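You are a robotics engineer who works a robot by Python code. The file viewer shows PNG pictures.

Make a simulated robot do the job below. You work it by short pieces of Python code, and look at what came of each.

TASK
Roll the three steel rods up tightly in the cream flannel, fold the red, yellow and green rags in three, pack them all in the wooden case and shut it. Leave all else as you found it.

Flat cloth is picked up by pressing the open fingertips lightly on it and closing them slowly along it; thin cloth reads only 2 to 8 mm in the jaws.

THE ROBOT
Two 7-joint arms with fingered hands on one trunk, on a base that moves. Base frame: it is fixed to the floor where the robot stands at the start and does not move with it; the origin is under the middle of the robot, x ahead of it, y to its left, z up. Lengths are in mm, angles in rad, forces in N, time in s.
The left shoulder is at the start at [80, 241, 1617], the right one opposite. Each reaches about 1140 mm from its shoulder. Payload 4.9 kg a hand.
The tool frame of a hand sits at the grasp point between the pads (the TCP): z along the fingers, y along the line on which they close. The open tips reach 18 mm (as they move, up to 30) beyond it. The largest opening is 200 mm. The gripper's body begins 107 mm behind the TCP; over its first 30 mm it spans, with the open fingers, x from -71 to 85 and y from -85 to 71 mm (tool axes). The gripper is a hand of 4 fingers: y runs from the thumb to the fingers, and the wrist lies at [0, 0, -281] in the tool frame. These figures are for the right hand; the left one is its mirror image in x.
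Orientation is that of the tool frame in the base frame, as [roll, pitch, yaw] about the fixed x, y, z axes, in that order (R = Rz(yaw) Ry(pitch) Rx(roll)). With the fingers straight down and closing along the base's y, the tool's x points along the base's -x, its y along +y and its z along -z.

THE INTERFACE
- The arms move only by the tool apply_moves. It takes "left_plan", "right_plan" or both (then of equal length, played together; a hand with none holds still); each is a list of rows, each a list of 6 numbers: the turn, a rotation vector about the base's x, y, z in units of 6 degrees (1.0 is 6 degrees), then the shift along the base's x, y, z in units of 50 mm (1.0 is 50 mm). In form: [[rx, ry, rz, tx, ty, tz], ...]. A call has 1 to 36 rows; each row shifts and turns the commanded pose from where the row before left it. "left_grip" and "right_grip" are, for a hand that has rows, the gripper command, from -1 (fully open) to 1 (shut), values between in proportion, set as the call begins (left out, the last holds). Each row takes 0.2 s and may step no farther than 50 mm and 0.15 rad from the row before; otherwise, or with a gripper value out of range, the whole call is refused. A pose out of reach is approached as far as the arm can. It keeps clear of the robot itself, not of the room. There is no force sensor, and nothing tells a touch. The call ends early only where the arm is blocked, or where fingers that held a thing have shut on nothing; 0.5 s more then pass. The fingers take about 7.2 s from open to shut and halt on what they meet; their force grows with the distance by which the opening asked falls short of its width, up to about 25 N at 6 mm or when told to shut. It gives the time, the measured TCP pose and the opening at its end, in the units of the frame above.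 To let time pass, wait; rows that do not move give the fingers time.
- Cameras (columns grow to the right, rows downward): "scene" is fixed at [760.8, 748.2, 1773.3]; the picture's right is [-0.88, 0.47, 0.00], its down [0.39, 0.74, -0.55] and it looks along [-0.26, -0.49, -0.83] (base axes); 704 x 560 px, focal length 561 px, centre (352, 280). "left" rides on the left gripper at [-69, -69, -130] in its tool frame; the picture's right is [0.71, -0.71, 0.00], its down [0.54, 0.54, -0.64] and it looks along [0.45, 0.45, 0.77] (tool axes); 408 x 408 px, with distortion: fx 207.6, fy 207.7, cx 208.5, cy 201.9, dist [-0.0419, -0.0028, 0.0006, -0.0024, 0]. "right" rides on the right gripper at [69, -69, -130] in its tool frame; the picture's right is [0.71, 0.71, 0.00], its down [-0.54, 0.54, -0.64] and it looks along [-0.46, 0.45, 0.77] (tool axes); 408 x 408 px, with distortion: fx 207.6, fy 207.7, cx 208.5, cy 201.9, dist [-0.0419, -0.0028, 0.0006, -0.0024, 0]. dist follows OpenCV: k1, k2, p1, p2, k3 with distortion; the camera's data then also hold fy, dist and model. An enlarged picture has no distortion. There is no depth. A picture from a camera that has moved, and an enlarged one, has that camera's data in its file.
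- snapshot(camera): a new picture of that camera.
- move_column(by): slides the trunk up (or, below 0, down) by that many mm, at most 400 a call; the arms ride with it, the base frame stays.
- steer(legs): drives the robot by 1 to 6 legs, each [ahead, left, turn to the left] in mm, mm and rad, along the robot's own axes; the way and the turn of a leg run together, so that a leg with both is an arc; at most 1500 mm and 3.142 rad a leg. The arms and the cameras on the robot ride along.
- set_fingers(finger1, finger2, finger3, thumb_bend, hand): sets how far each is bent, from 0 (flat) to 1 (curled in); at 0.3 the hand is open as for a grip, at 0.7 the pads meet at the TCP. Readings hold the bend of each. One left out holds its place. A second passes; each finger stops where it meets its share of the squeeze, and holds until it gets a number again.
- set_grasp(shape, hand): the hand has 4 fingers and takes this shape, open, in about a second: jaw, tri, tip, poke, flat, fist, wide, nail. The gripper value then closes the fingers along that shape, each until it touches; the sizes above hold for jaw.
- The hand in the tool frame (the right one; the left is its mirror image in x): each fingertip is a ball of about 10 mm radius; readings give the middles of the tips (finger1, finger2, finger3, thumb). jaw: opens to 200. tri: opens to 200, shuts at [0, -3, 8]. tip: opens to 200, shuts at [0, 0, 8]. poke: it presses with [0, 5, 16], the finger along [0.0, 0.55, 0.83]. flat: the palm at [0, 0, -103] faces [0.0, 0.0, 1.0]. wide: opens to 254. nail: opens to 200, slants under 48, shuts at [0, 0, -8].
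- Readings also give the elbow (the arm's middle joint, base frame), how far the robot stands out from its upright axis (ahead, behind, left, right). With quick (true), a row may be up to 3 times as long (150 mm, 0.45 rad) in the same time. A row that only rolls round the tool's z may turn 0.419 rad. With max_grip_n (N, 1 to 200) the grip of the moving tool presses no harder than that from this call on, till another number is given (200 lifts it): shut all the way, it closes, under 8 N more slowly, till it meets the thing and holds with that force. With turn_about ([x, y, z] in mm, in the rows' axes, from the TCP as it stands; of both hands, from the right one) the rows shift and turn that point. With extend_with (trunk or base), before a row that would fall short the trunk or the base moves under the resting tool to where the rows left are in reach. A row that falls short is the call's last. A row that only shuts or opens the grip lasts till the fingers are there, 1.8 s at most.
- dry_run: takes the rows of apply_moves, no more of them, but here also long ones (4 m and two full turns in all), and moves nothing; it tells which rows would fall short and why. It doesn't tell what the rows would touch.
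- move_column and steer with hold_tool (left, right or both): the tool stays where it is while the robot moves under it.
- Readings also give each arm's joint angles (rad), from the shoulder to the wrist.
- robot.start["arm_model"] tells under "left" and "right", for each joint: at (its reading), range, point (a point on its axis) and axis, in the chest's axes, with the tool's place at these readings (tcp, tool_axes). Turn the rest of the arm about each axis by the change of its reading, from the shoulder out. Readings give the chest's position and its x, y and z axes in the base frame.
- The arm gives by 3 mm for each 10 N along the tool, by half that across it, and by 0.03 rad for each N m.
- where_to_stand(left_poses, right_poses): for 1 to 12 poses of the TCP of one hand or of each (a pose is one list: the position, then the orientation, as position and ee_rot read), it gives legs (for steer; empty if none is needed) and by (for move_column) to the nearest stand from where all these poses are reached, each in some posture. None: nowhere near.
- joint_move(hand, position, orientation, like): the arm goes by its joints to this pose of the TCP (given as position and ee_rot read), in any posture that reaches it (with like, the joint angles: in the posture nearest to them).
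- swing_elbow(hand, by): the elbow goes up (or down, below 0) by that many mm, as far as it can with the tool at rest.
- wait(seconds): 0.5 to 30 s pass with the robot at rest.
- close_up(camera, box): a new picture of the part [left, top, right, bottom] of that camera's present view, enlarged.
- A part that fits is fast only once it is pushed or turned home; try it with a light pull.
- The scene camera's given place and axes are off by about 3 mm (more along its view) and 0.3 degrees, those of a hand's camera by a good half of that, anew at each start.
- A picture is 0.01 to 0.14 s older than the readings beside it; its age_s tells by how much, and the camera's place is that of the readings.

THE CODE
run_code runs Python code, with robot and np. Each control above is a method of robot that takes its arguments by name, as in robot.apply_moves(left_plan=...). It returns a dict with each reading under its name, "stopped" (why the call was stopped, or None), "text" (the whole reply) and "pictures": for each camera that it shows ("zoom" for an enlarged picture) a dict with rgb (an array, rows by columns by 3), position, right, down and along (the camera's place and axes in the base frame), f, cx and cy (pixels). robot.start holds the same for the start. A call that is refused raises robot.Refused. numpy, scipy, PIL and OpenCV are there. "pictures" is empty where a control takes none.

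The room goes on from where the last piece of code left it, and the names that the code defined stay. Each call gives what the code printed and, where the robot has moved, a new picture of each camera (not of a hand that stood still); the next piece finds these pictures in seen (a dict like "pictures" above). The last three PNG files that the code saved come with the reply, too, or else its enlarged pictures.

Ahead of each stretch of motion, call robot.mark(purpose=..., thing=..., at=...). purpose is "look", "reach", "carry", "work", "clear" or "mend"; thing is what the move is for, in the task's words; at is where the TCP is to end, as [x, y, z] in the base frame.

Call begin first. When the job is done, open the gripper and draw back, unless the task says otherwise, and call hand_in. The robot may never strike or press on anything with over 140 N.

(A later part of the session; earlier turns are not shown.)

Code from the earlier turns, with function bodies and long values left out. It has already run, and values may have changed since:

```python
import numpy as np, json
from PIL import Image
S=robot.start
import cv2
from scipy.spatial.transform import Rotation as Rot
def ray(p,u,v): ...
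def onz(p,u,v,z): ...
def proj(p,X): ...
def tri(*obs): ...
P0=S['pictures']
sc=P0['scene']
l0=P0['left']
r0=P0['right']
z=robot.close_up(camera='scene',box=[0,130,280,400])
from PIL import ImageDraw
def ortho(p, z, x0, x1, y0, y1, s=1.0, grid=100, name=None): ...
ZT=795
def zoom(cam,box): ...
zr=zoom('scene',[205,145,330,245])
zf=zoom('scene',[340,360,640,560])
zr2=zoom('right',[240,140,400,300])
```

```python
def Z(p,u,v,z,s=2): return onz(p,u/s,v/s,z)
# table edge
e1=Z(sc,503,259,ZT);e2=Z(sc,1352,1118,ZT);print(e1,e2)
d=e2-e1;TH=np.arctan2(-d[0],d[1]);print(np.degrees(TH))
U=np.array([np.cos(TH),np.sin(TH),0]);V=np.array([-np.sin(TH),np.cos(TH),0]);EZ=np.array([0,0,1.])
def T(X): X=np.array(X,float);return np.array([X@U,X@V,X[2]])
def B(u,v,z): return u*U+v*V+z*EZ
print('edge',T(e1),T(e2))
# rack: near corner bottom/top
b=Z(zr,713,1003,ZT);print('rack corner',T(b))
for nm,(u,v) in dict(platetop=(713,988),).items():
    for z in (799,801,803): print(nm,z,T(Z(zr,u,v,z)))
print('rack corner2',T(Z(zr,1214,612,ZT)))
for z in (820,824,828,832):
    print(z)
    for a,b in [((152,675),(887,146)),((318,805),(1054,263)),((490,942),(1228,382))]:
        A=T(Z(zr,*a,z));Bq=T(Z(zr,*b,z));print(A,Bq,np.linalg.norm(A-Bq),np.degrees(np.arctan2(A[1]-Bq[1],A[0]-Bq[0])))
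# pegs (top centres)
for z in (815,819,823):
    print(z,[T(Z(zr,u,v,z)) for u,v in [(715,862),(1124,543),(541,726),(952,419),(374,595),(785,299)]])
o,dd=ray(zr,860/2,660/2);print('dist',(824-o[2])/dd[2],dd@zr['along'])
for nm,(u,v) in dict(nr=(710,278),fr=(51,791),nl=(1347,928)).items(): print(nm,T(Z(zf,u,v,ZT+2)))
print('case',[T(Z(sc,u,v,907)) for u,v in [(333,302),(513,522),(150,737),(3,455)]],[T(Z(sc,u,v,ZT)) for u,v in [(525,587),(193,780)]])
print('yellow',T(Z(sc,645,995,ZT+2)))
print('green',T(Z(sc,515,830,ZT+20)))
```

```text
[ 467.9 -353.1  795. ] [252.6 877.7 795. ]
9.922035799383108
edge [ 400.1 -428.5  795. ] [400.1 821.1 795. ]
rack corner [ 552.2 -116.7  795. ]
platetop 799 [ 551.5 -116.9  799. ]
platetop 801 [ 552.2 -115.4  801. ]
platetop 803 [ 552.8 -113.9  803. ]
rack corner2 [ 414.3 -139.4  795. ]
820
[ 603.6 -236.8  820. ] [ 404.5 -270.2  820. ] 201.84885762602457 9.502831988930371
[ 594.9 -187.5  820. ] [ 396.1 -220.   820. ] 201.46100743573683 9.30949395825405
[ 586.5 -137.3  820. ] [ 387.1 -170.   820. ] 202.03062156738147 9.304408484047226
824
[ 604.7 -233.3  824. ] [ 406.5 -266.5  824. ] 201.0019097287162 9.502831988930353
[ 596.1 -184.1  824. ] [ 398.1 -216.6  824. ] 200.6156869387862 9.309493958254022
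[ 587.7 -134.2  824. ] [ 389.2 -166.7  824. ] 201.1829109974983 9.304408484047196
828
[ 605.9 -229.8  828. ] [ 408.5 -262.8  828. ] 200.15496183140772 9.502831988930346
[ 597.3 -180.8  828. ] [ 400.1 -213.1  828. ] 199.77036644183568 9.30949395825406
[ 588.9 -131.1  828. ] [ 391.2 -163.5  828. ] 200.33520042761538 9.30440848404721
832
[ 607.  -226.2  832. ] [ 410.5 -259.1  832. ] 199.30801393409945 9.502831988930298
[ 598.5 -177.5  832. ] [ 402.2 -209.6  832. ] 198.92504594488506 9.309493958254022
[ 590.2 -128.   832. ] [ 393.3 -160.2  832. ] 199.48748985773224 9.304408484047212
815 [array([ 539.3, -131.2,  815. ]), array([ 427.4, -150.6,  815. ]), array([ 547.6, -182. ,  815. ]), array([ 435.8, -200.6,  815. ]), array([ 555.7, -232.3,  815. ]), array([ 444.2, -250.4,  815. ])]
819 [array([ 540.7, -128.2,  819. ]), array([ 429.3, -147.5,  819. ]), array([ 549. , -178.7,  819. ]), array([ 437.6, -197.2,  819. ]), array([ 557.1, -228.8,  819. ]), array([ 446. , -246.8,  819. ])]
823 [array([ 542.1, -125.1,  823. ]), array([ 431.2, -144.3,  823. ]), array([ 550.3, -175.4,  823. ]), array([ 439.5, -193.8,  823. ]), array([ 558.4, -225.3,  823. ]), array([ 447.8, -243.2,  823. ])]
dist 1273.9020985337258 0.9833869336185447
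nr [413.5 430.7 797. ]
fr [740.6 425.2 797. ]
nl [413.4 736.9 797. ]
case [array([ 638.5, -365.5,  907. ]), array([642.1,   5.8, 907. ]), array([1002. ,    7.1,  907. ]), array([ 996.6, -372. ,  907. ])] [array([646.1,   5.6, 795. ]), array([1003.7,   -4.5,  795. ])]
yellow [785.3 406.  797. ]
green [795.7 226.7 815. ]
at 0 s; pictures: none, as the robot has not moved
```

```python
from scipy.spatial.transform import Slerp
from scipy.ndimage import gaussian_filter1d
RD=Rot.from_matrix(np.diag([-1.,1,-1]))
def ori(yaw,tilt_v=0,tilt_u=0):
    """fingers down, yaw (deg) in table frame; then tilt about table v (+: tips point back to robot) and about u"""
    return Rot.from_rotvec(U*np.radians(tilt_u))*Rot.from_rotvec(V*np.radians(tilt_v))*Rot.from_rotvec(EZ*(TH+np.radians(yaw)))*RD
ST={'r':S}; CMD={}
def meas(h):
    r=ST['r'];return np.array(r[h+'_position'],float),Rot.from_euler('xyz',r[h+'_ee_rot'])
def sync(*hs):
    for h in hs or ('left','right'): CMD[h]=meas(h)
sync()
def rep(r,hs=('left','right')):
    ST['r']=r
    if r.get('stopped'): print('STOPPED',r['stopped'])
    for h in hs:
        p,R=meas(h);c,Rc=CMD[h]
        print(h,'t=%.1f'%r['t'],'T',T(p),'err',T(p-c),'rot err %.1f'%np.degrees((R*Rc.inv()).magnitude()),'w',r[h+'_grip_width'],r[h+'_shape'],'bend',r[h+'_bend'],'q',r[h+'_joint angles'])
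def tips(h):
    p,R=meas(h);return np.array([T(p+R.apply(t)) for t in ST['r'][h+'_fingertips']])
def path(keys,step=45,astep=0.13,blend=0,end=10,start=18,acc=14,n=None):
    """keys: {hand:[(pos,Rot),...]} equal counts; returns {hand:[(pos,Rot)] per row}"""
    hs=list(keys);K={h:[CMD[h]]+list(keys[h]) for h in hs};m=len(K[hs[0]])
    seg=[max(1e-3,max(max(np.linalg.norm(K[h][i+1][0]-K[h][i][0]),(K[h][i+1][1]*K[h][i][1].inv()).magnitude()*step/astep) for h in hs)) for i in range(m-1)]
    s=np.r_[0,np.cumsum(seg)];L=s[-1];N=max(int(L),20)*2;ss=np.linspace(0,L,N+1)
    # speed profile
    if n is None:
        n=1
        while True:
            v=np.minimum(np.minimum(start+acc*np.arange(n),end+acc*np.arange(n)[::-1]),step).astype(float)
            if v.sum()>=L-1e-6:break
            n+=1
    else: v=np.minimum(np.minimum(start+acc*np.arange(n),end+acc*np.arange(n)[::-1]),step).astype(float)
    sr=np.cumsum(v)/v.sum()*L;sr[-1]=L
    out={}
    for h in hs:
        Pk=np.array([k[0] for k in K[h]]);Pd=np.stack([np.interp(ss,s,Pk[:,j]) for j in range(3)],1)
        if blend>0:
            pad=np.r_[2*Pd[0]-Pd[:0:-1],Pd,2*Pd[-1]-Pd[-2::-1]]
            Pd=gaussian_filter1d(pad,blend*N/L,axis=0,mode='nearest')[N:2*N+1];Pd[-1]=Pk[-1]
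        Pr=np.stack([np.interp(sr,ss,Pd[:,j]) for j in range(3)],1)
        Rr=Slerp(s,Rot.concatenate([k[1] for k in K[h]]))(np.clip(sr,0,s[-1]))
        out[h]=[(Pr[i],Rr[i]) for i in range(n)]
    return out
def torows(h,poses):
    p,R=CMD[h];rows=[]
    for q,Q in poses:
        rows.append([float(x) for x in np.r_[(Q*R.inv()).as_rotvec()/np.radians(6),(q-p)/50]]);p,R=q,Q
    return rows
def play(pl,grip=None,quiet=False,**kw):
    grip=grip or {};hs=list(pl);n=len(pl[hs[0]]);r=None
    for i in range(0,n,36):
        a=dict(kw)
        for h in hs:
            a[h+'_plan']=torows(h,pl[h][i:i+36])
            if h in grip and i==0:a[h+'_grip']=float(grip[h])
        r=robot.apply_moves(**a)
        for h in hs: CMD[h]=pl[h][i:i+36][-1]
        ST['r']=r
        if r.get('stopped'): print(r['text']);break
    if not quiet or r.get('stopped'): rep(r,hs)
    return r
def dry(pl):
    a={h+'_plan':torows(h,pl[h][:36]) for h in pl};r=robot.dry_run(**a);print(r['text']);return r
def G(w): return float(np.clip(1-w/100.,-1,1))
def pose6(p,R): return [float(x) for x in np.r_[p,R.as_euler('xyz')]]
def mark(purpose,thing,at): robot.mark(purpose=purpose,thing=thing,at=[float(round(x,1)) for x in at])
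r=robot.where_to_stand(left_poses=[pose6(B(425,725,812),ori(0)),pose6(B(740,584,850),ori(0))],right_poses=[pose6(B(507,-247,835),ori(-35.6)),pose6(B(529,584,830),ori(45)),pose6(B(425,445,812),ori(0))])
print(r['text'])
```

```text
legs: [[150.0, 375.0, 0.0]]
by: -100.0
at 0 s; pictures: scene
```

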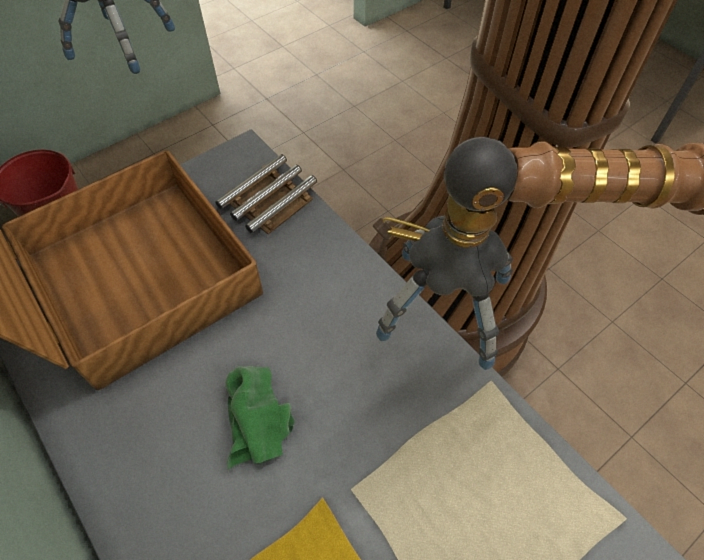

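```python
from scipy.optimize import least_squares
AM=S['arm_model']
def fk(h,q):
    m=AM[h];R=np.eye(3);t=np.zeros(3);pts=[]
    for i in range(7):
        a=np.array(m['axis'][i]);a=a/np.linalg.norm(a);p=np.array(m['point'][i]);pts.append(R@p+t)
        Ri=Rot.from_rotvec(a*(q[i]-m['at'][i])).as_matrix();t=R@(p-Ri@p)+t;R=R@Ri
    return R@np.array(m['tcp'])+t,R@np.array(m['tool_axes']).T,pts
def ik(h,p,R,chest,head,q0=None):
    m=AM[h];Rc=Rot.from_rotvec([0,0,head]).as_matrix();pc=Rc.T@(p-chest);Rt=Rc.T@R.as_matrix()
    lo,hi=np.array(m['range']).T;q0=np.array(m['at'] if q0 is None else q0)
    def f(q):
        a,b,_=fk(h,q);return np.r_[a-pc,300*Rot.from_matrix(b@Rt.T).as_rotvec(),0.5*(q-q0),2*((q-(lo+hi)/2)/((hi-lo)/2))**5]
    s=least_squares(f,np.clip(q0,lo+.02,hi-.02),bounds=(lo+.01,hi-.01))
    return s.x,np.linalg.norm(f(s.x)[:6])
def chk(h,u,v,z,R,ub,vb,zc,q0=None):
    q,e=ik(h,B(u,v,z),R,B(ub,vb,zc),TH,q0);print(h,(u,v,z),'err %.1f'%e,[round(float(x),2) for x in q]);return q
for vb,zc in ((500,1497),):
    q=chk('right',507,-247,835,ori(-35.6),30,vb,zc)
    q=chk('right',507,-247,950,ori(-35.6),30,vb,zc,q)
    q=chk('right',529,584,830,ori(45),30,vb,zc,q)
    chk('right',430,447,812,ori(45),30,vb,zc,q)
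    chk('right',430,447,812,ori(-45),30,vb,zc,q)
    chk('right',740,584,850,ori(0),30,vb,zc,q)
    chk('left',430,720,812,ori(45),30,vb,zc)
    chk('left',430,720,812,ori(-45),30,vb,zc)
    chk('left',430,720,812,ori(135),30,vb,zc)
    chk('left',740,584,850,ori(0),30,vb,zc)
```

```text
right (507, -247, 835) err 0.0 [1.4, 0.55, -0.83, 1.23, 0.4, -1.62, -1.58]
right (507, -247, 950) err 0.0 [1.66, 1.13, -1.66, 1.45, 1.14, -1.44, -1.11]
right (529, 584, 830) err 0.0 [0.32, 0.87, -1.81, 1.6, 0.86, -1.41, -0.93]
right (430, 447, 812) err 0.0 [0.82, 0.84, -2.16, 1.95, 0.68, -1.43, -0.93]
right (430, 447, 812) err 0.0 [0.89, 0.76, -2.14, 1.95, 0.62, -1.49, 0.56]
right (740, 584, 850) err 0.0 [0.05, 1.01, -1.52, 0.96, 1.07, -1.3, -0.61]
left (430, 720, 812) err 0.0 [-0.37, -0.3, 0.23, 2.05, 0.07, -1.75, 2.52]
left (430, 720, 812) err 0.0 [-1.34, -0.56, 0.81, 2.05, 0.4, -1.64, 1.43]
left (430, 720, 812) err 0.0 [-1.16, 1.17, 2.4, 2.05, -0.76, -1.13, 2.67]
left (740, 584, 850) err 0.0 [-0.82, 0.64, 1.02, 1.23, -0.53, -1.6, 1.46]
at 0 s; pictures: none, as the robot has not moved
```

```python
mark('reach','steel rods',B(720,20,1043))
r=robot.steer(legs=[[-14,504,float(TH)]]);ST['r']=r;sync();rep(r);print(r['robot x, y, heading'],T(r['chest position']))
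r=robot.move_column(by=-120,hold_tool='both');ST['r']=r;sync();rep(r);print(r['text'])
```

```text
left t=3.4 T [ 450.9  914.3 1024.1] err [0. 0. 0.] rot err 0.0 w 199.9 jaw bend [0.3, 0.3, 0.3, 0.3] q [-1.262, -0.784, 1.124, 2.133, 0.696, -1.689, 1.957]
right t=3.4 T [ 719.7   23.9 1042.9] err [0. 0. 0.] rot err 0.0 w 199.9 jaw bend [0.3, 0.3, 0.3, 0.3] q [1.07, 0.798, -1.243, 1.391, 0.75, -1.672, -1.428]
[-56.7, 502.5, 0.173] [  35.1  503.6 1617. ]
left t=5.7 T [ 450.9  916.6 1023.7] err [0. 0. 0.] rot err 0.0 w 199.9 jaw bend [0.3, 0.3, 0.3, 0.3] q [-1.351, -0.815, 1.361, 2.313, 0.864, -1.929, 2.042]
right t=5.7 T [ 719.6   26.  1044. ] err [0. 0. 0.] rot err 0.0 w 199.9 jaw bend [0.3, 0.3, 0.3, 0.3] q [1.068, 0.894, -1.161, 1.546, 0.846, -1.869, -1.353]
t: 5.7
left_position: [286.2, 980.6, 1023.7]
left_ee_rot: [3.142, -0.002, -2.969]
left_grip_width: 199.9
left_shape: jaw
left_bend: [0.3, 0.3, 0.3, 0.3]
left_fingertips: [[-109.4, -0.1, 8.0], [-1.1, 110.0, 7.8], [110.2, -0.1, 8.0], [-0.4, -109.9, 7.8]]
left_joint angles: [-1.351, -0.815, 1.361, 2.313, 0.864, -1.929, 2.042]
left_elbow: [-105.0, 1066.0, 1186.0]
right_position: [704.4, 149.6, 1044.0]
right_ee_rot: [-3.142, -0.002, -2.969]
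right_grip_width: 199.9
right_shape: jaw
right_bend: [0.3, 0.3, 0.3, 0.3]
right_fingertips: [[109.1, -0.4, 8.0], [-0.2, 108.6, 8.2], [-108.2, 0.2, 7.9], [-0.3, -109.6, 7.5]]
right_joint angles: [1.068, 0.894, -1.161, 1.546, 0.846, -1.869, -1.353]
right_elbow: [317.0, 24.0, 1231.0]
trunk travel left (down, up): [-515.0, 325.0]
robot x, y, heading: [-56.8, 503.0, 0.173]
stands out: [810.0, 300.0, 650.0, 620.0]
chest position: [-52.7, 505.2, 1498.4]
chest axes: [[0.9851, 0.1718, -0.0032], [-0.1718, 0.9851, 0.0001], [0.0031, 0.0005, 1.0]]
at 6 s; pictures: scene, right, left
```

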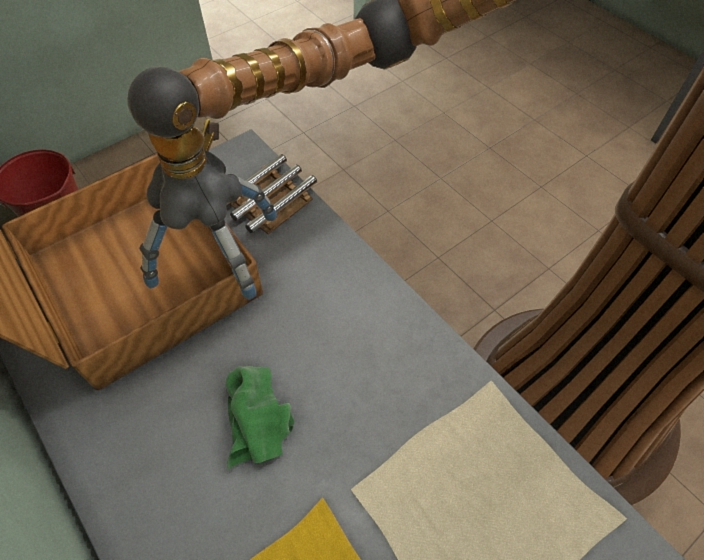

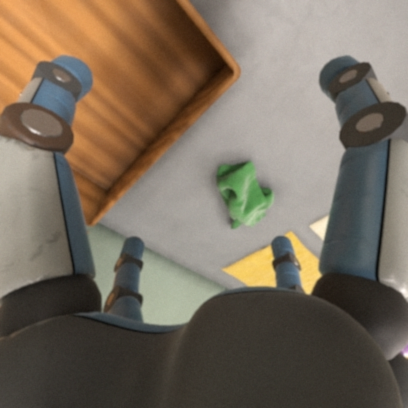

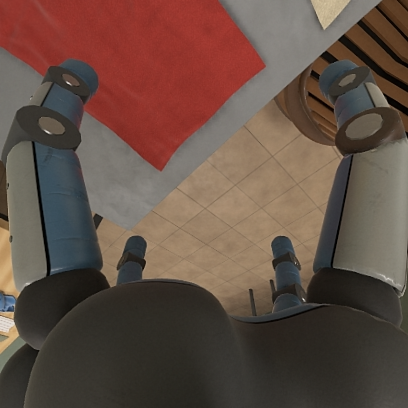

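```python
def orthoT(p,z,u0,u1,v0,v1,s=1.0,grid=50,name=None,lab=None):
    H=int((u1-u0)*s);W=int((v1-v0)*s)
    vv,uu=np.meshgrid(v1-(np.arange(W)+.5)/s,u1-(np.arange(H)+.5)/s)
    X=uu.ravel()[:,None]*U+vv.ravel()[:,None]*V+z*EZ
    uv=proj(p,X)-0.5;d=X-np.array(p['position']);ang=(d@np.array(p['along']))/np.linalg.norm(d,axis=1)
    uv[ang<0.5]=-10
    im=cv2.remap(np.ascontiguousarray(p['rgb']),uv[:,0].reshape(H,W).astype(np.float32),uv[:,1].reshape(H,W).astype(np.float32),cv2.INTER_CUBIC)
    im=Image.fromarray(im);dr=ImageDraw.Draw(im)
    if grid:
        for x in range(int(np.ceil(u0/grid)*grid),int(u1)+1,grid):
            r=(u1-x)*s;dr.text((2,r-5),str(x),fill=(0,255,255))
            for y in range(int(np.ceil(v0/grid)*grid),int(v1)+1,grid):
                cc=(v1-y)*s; dr.line([(cc-3,r),(cc+3,r)],fill=(0,255,255));dr.line([(cc,r-3),(cc,r+3)],fill=(0,255,255))
        for y in range(int(np.ceil(v0/grid)*grid),int(v1)+1,grid):
            dr.text(((v1-y)*s-8,2),str(y),fill=(0,255,255))
    if name: im.save(name)
    return im
P1=dict(seen)
orthoT(seen['left'],797,350,900,600,1400,1.4,name='a.png')
zz=zoom('right',[180,140,340,300]);P1['rz']=zz
orthoT(zz,797,600,1200,100,900,1.4,name='b.png')
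Image.fromarray(zz['rgb']).resize((1020,1020),Image.LANCZOS).save('c.png')
print(tri((sc,525/2,587/2),(seen['right'],238,80)))
print(T(tri((sc,1253/2,1038/2),(seen['left'],324.5,30))[0]))
```

```text
(array([641.9, 139.4, 830.4]), [1.9325067973677836, 1.9325067973678622])
[418.2 734.1 810. ]
at 6 s; pictures: a.png, b.png, c.png
```

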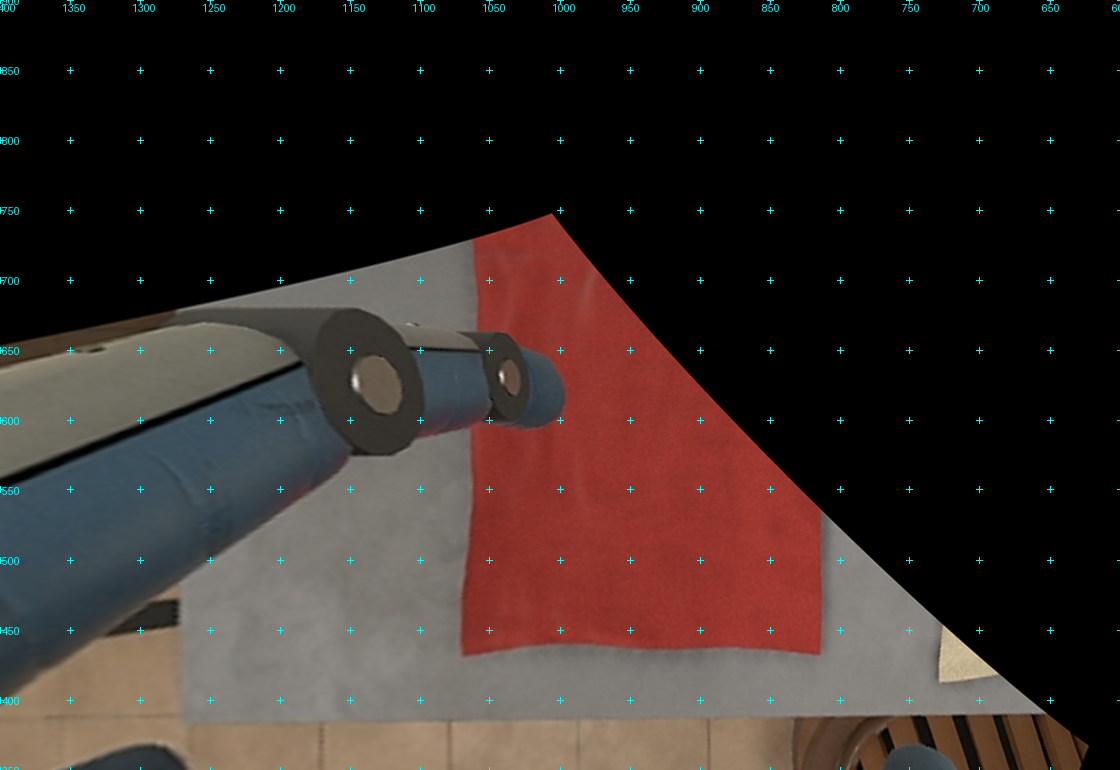

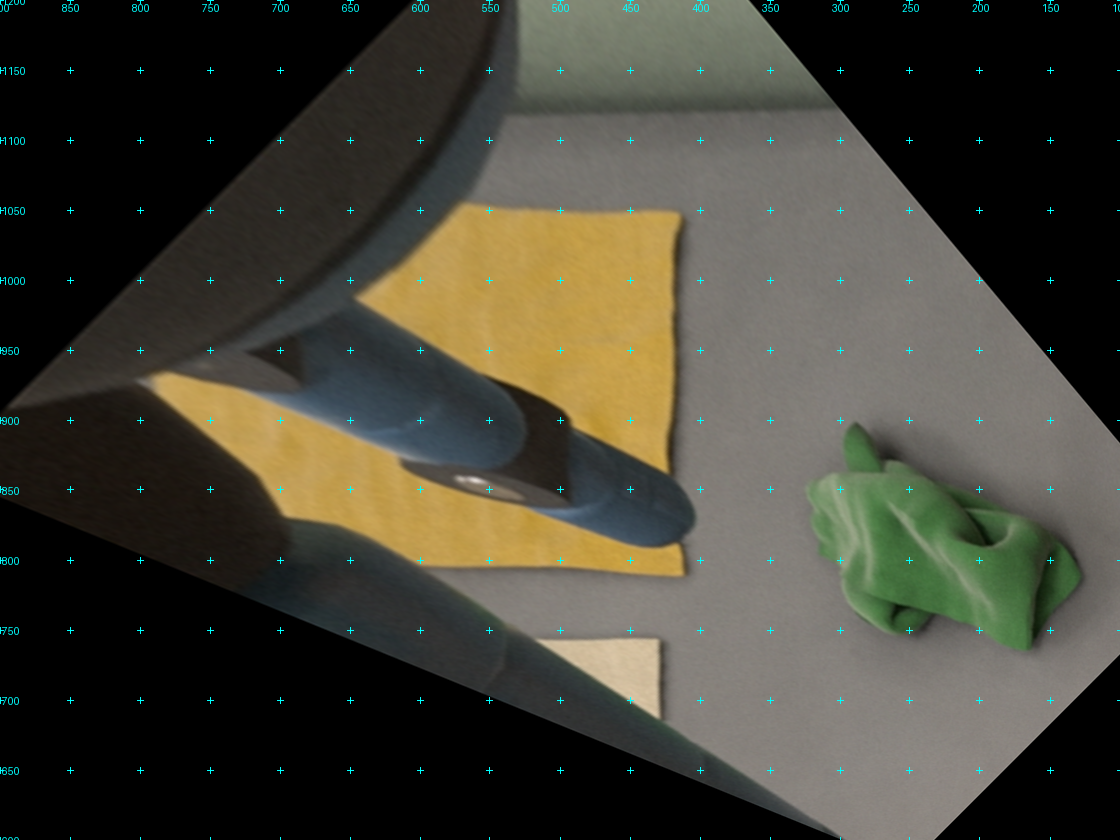

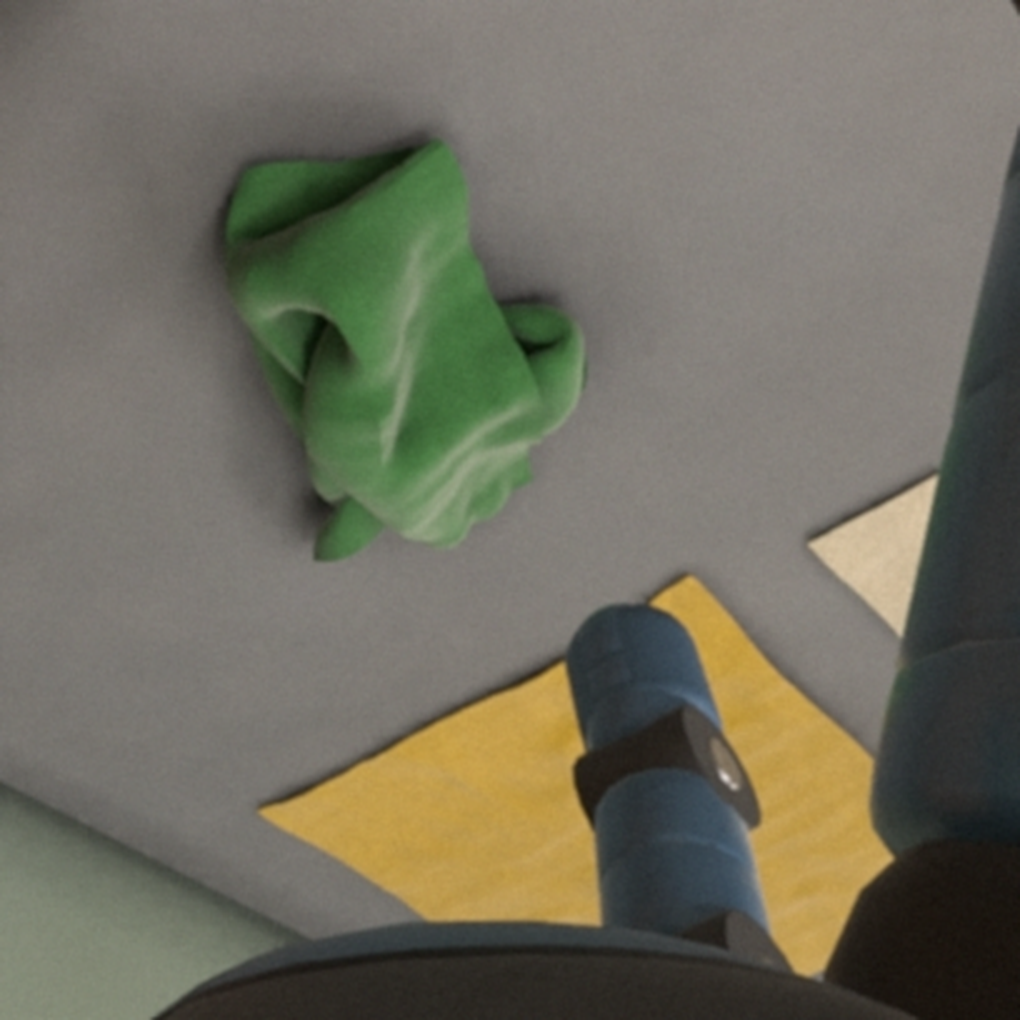

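```python
RODS=[np.array([490,-147.3,828]),np.array([498.7,-197,828]),np.array([507.2,-246.3,828])]
Rg=ori(9.35-45)
tgt=B(490,-147.3,885)
pl=path({'right':[(B(540,-110,990),ori(-28)),(B(490,-147.3,935),Rg),(tgt,Rg)]},blend=30,step=16,start=8,end=6,acc=4)
print(len(pl['right']));dry(pl)
mark('reach','steel rod',tgt)
r=play(pl,grip={'right':G(52)});print(r['right_fingertips'])
```

```text
25
every row is in reach
right fingertips at the last pose, as now bent (base frame): [[409.0, -14.0, 877.0], [554.0, 37.0, 878.0], [605.0, -108.0, 878.0], [459.0, -160.0, 877.0]]
right t=11.8 T [ 488.6 -147.1  885.5] err [-1.4  0.2  0.5] rot err 0.2 w 51.4 jaw bend [0.6, 0.6, 0.6, 0.6] q [1.787, 0.731, -1.527, 1.639, 0.737, -1.648, -1.154]
[[35.5, 0.3, 8.6], [0.0, 34.7, 7.6], [-35.2, -0.4, 8.7], [0.2, -35.2, 8.0]]
at 12 s; pictures: scene, right
```

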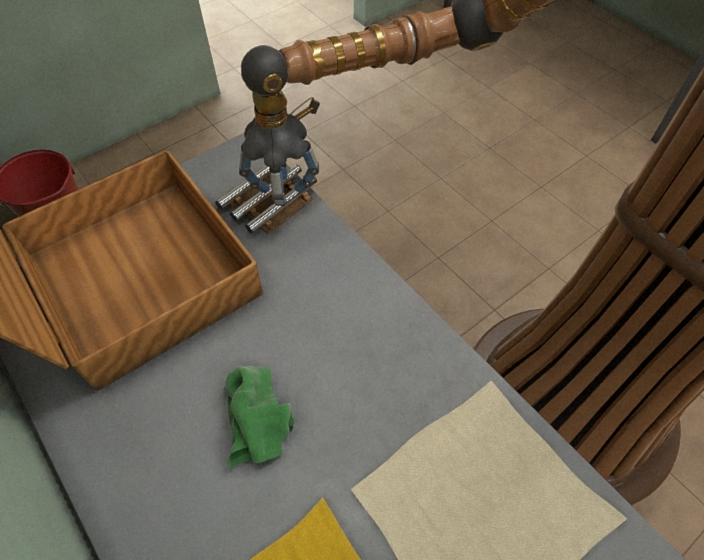

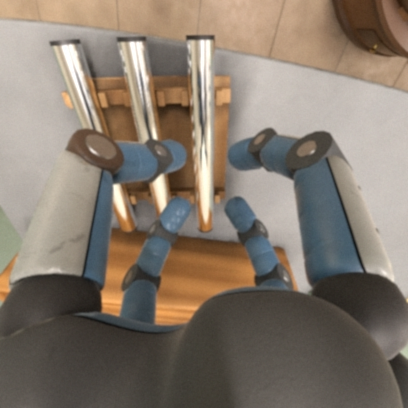

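```python
P2=dict(seen)
za=zoom('right',[40,20,260,240]);Image.fromarray(za['rgb']).resize((1224,1224),Image.LANCZOS).save('a.png')
zb=zoom('scene',[210,110,340,240]);Image.fromarray(zb['rgb']).resize((1408,1120),Image.LANCZOS).save('b.png')
orthoT(za,828,370,640,-290,-90,4,grid=20,name='c.png')
```

```text
at 12 s; pictures: a.png, b.png, c.png
```

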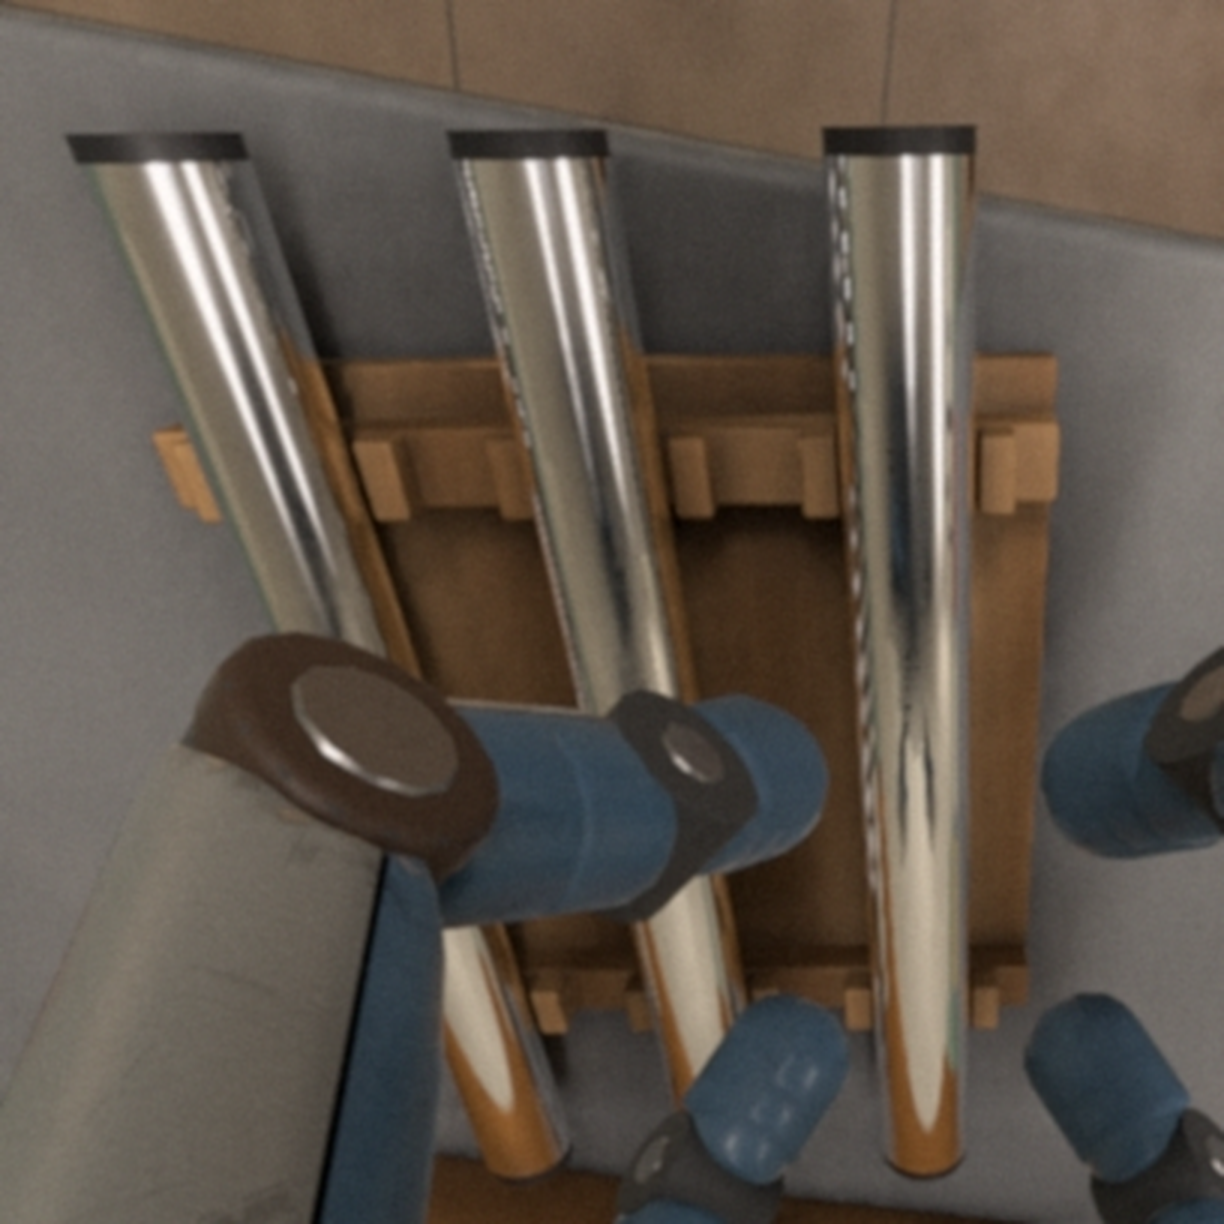

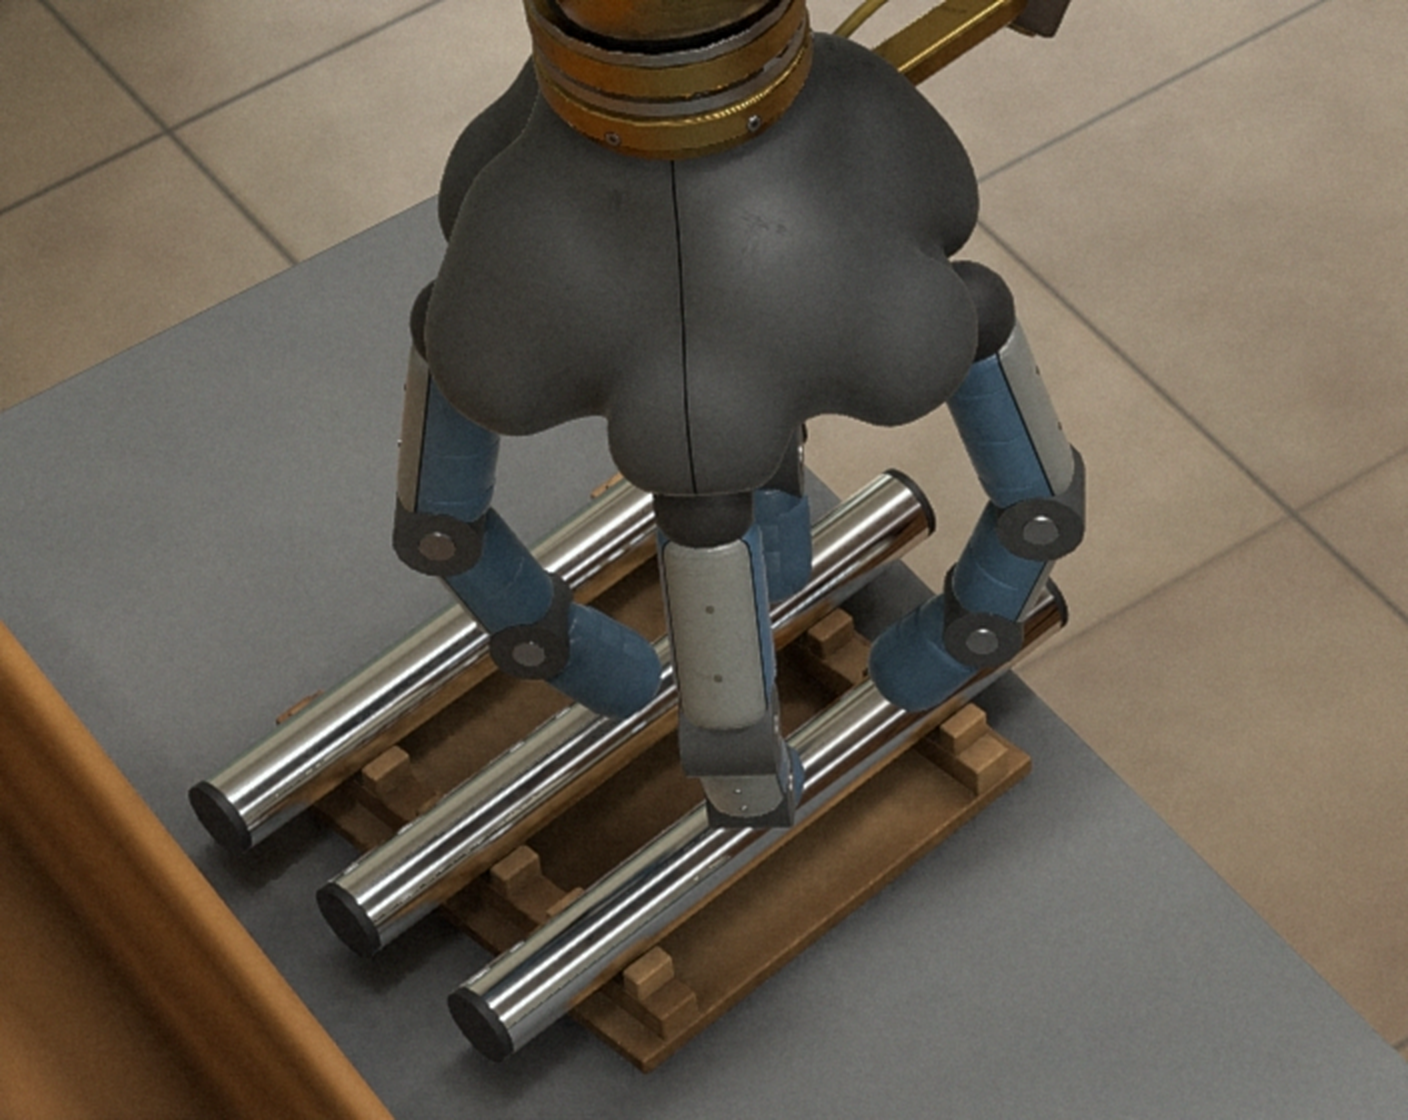

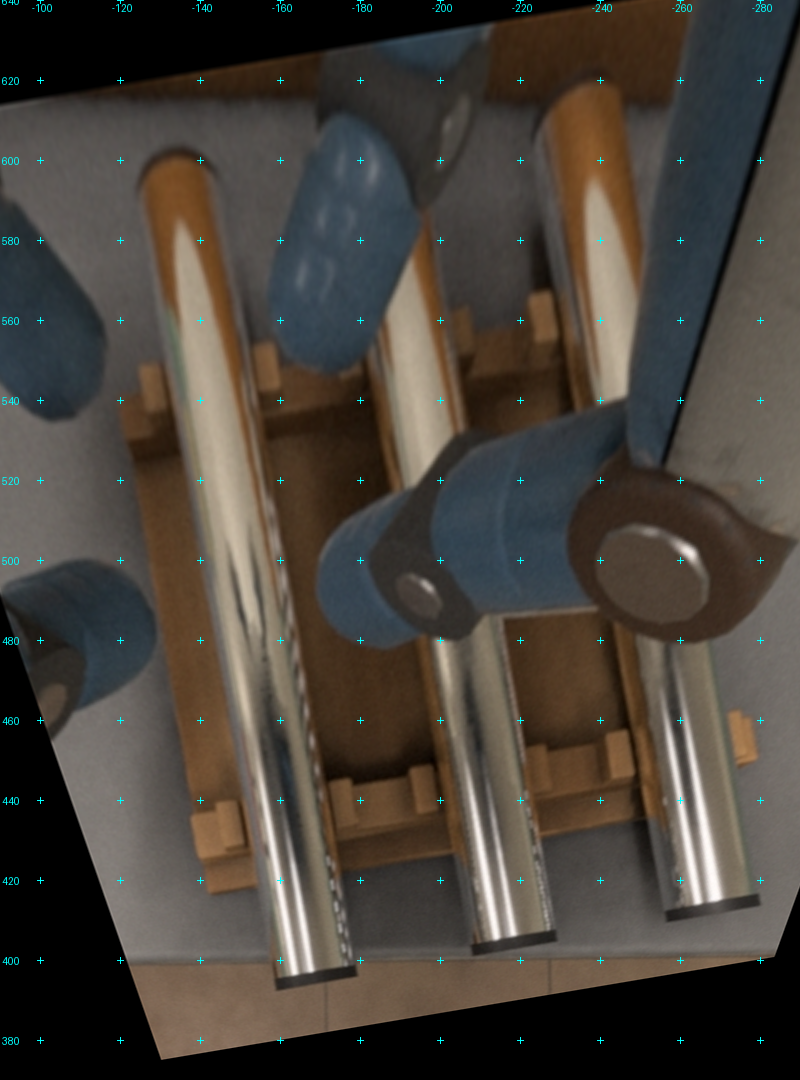

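```python
p,R=meas('right')
W=np.array([p+R.apply(t) for t in ST['r']['right_fingertips']])
print('hand',proj(za,W)*3,'\nscene',proj(zb,W)*2)
def onplane(pic,u,v,p0,n):
    o,d=ray(pic,u,v);return o+d*((p0-o)@n)/(d@n)
# finger on the left of hand picture (thumb: plane x=0); disc faces offset ~11 towards camera
for nm,(u,v) in dict(pip=(375,730),dip=(692,752)).items():
    X=onplane(za,u/3,v/3,p+R.apply([11,0,0]),R.apply([1,0,0]));print(nm,R.inv().apply(X-p))
for nm,(u,v) in dict(pip=(437,545),dip=(530,654),base=(450,320)).items():
    X=onplane(zb,u/2,v/2,p+R.apply([0,11,0]),R.apply([0,1,0]));print(nm,R.inv().apply(X-p))
for nm,(u,v) in dict(pip=(1039,529),dip=(982,641)).items():
    X=onplane(zb,u/2,v/2,p+R.apply([0,11,0]),R.apply([0,1,0]));print(nm,R.inv().apply(X-p))
print(T(tri((za,899/3,127/3),(zr,1228/2,382/2))[0]),T(tri((za,1055/3,355/3),(zr,1214/2,596/2))[0]))
im=Image.fromarray(za['rgb']).resize((1224,1224),Image.LANCZOS);dr=ImageDraw.Draw(im)
for w in W:
    c=proj(za,w)[0]*3;d=np.linalg.norm(w-za['position']);rr=za['f']*3*10/((w-za['position'])@za['along'])
    dr.ellipse([c[0]-rr,c[1]-rr,c[0]+rr,c[1]+rr],outline=(255,0,0))
im.save('a.png')
```

```text
hand [[1122.7  785. ]
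 [1087.5 1048.7]
 [ 798.7 1044.1]
 [ 771.8  785.4]] 
scene [[895.6 667.7]
 [748.6 772.6]
 [612.3 674.3]
 [758.2 566.9]]
pip [ 11.  -75.1 -51. ]
dip [ 11. -51. -20.]
pip [-68.7  11.  -49.4]
dip [-52.1  11.  -11.3]
base [ -54.5   11.  -120. ]
pip [ 74.6  11.  -48.9]
dip [ 58.5  11.  -11.2]
[ 391.9 -167.8  824.7] [ 417.6 -138.2  803.2]
at 12 s; pictures: a.png
```

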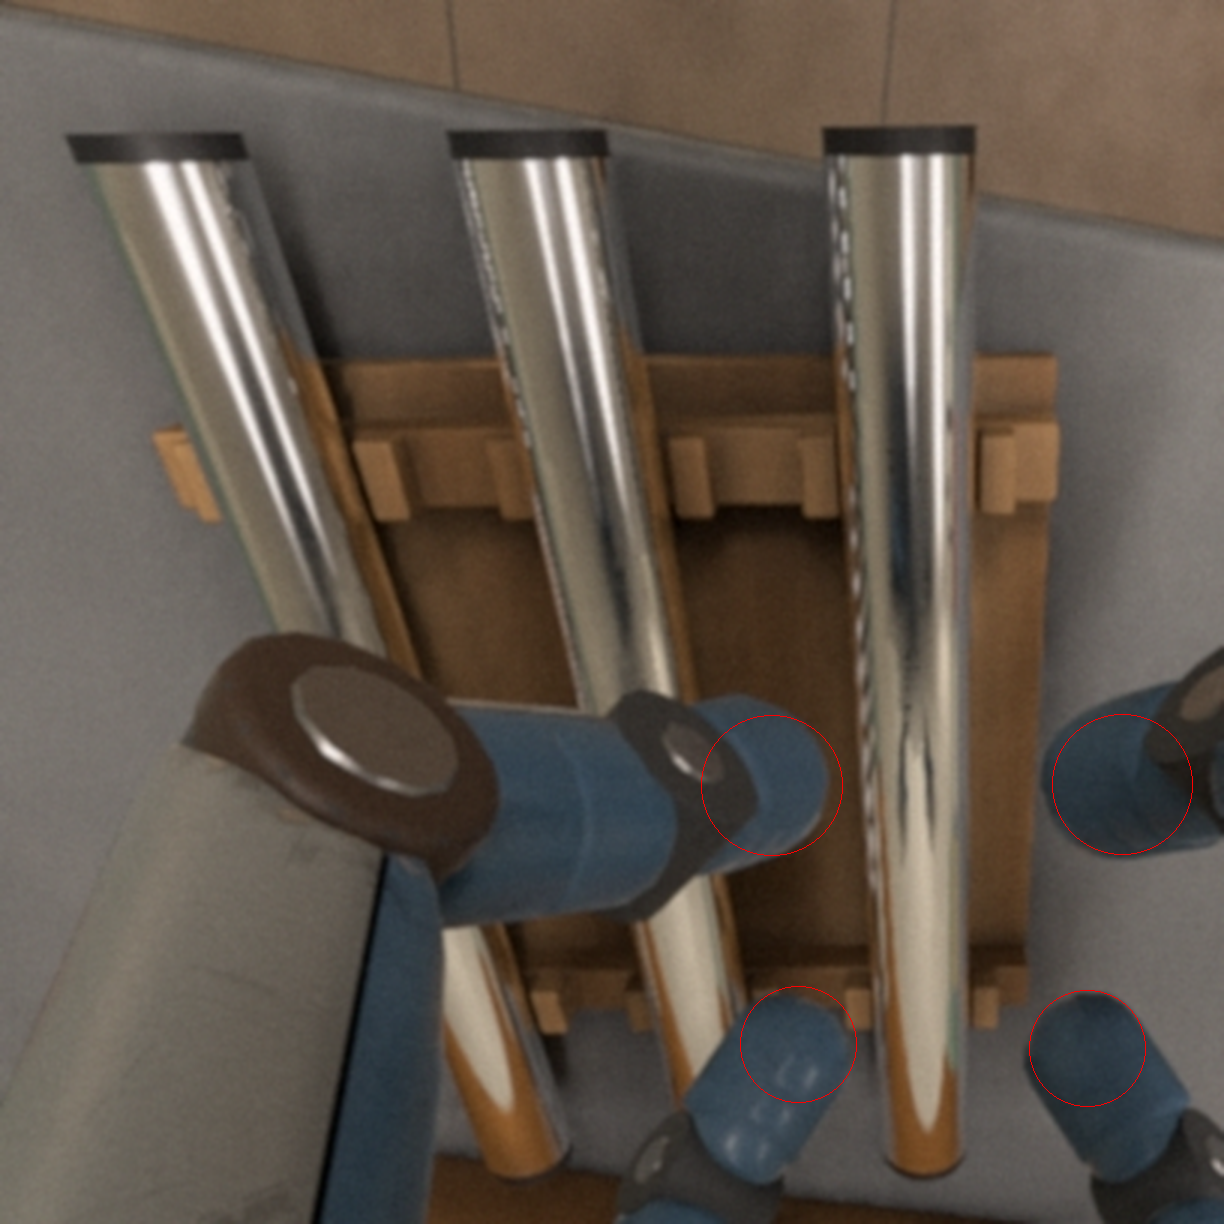

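```python
RODS=[np.array([492.5,-150,826]),np.array([501.0,-199.6,826]),np.array([509.6,-249,826])]
Rg=ori(9.6-45)
tgt=B(492.5+0.8,-149.5,833)
mark('reach','steel rod',tgt)
r=play(path({'right':[(B(493.3,-149.5,865),Rg),(tgt,Rg)]},step=16,start=8,end=4,acc=5,blend=6),grip={'right':G(47)})
r=play({'right':[CMD['right']]},grip={'right':1},max_grip_n=18);print(r['right_fingertips'],tips('right'))
```

```text
right t=13.4 T [ 491.7 -149.4  833.7] err [-1.6  0.1  0.7] rot err 0.2 w 46.6 jaw bend [0.61, 0.61, 0.61, 0.61] q [1.765, 0.709, -1.557, 1.525, 0.712, -1.543, -1.185]
right t=14.9 T [ 491.7 -149.9  833.4] err [-1.6 -0.4  0.4] rot err 0.1 w 32.2 jaw bend [0.66, 0.66, 0.67, 0.64] q [1.765, 0.709, -1.559, 1.525, 0.71, -1.541, -1.187]
[[22.1, 4.5, 5.5], [3.4, 20.8, 6.0], [-19.8, -4.2, 5.3], [0.2, -23.0, 6.7]] [[ 476.3 -133.4  827.9]
 [ 501.  -130.9  827.4]
 [ 505.4 -164.8  828.1]
 [ 478.3 -168.5  826.7]]
at 15 s; pictures: scene, right
```

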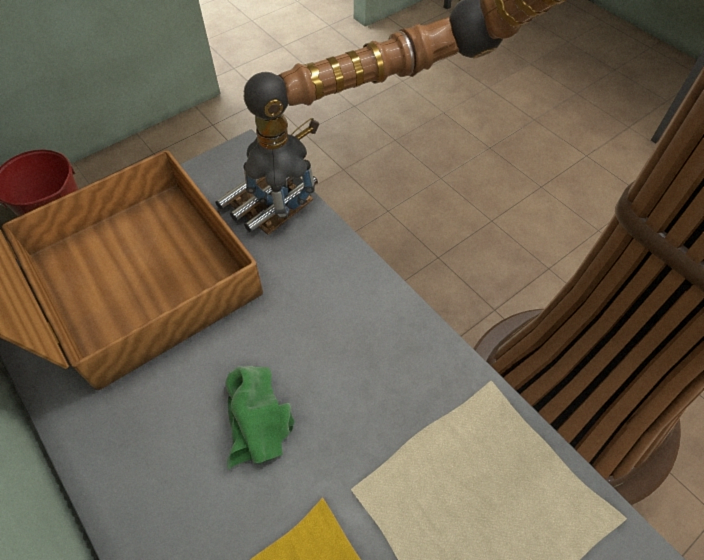

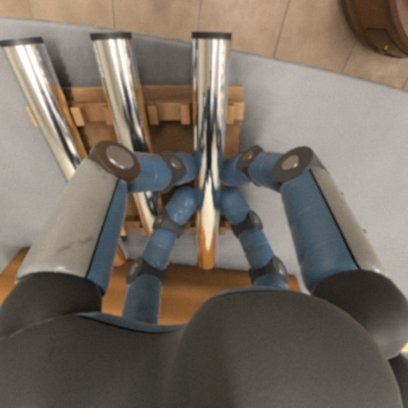

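```python
def show(cam,box,name,size=1100):
    z=zoom(cam,box);im=Image.fromarray(z['rgb']);k=size/max(im.size);im.resize((int(im.size[0]*k),int(im.size[1]*k)),Image.LANCZOS).save(name);z['k']=k;return z
za=show('right',[90,20,330,280],'a.png',1224)
zb=show('scene',[205,145,330,245],'b.png',1408)
```

```text
at 15 s; pictures: a.png, b.png
```

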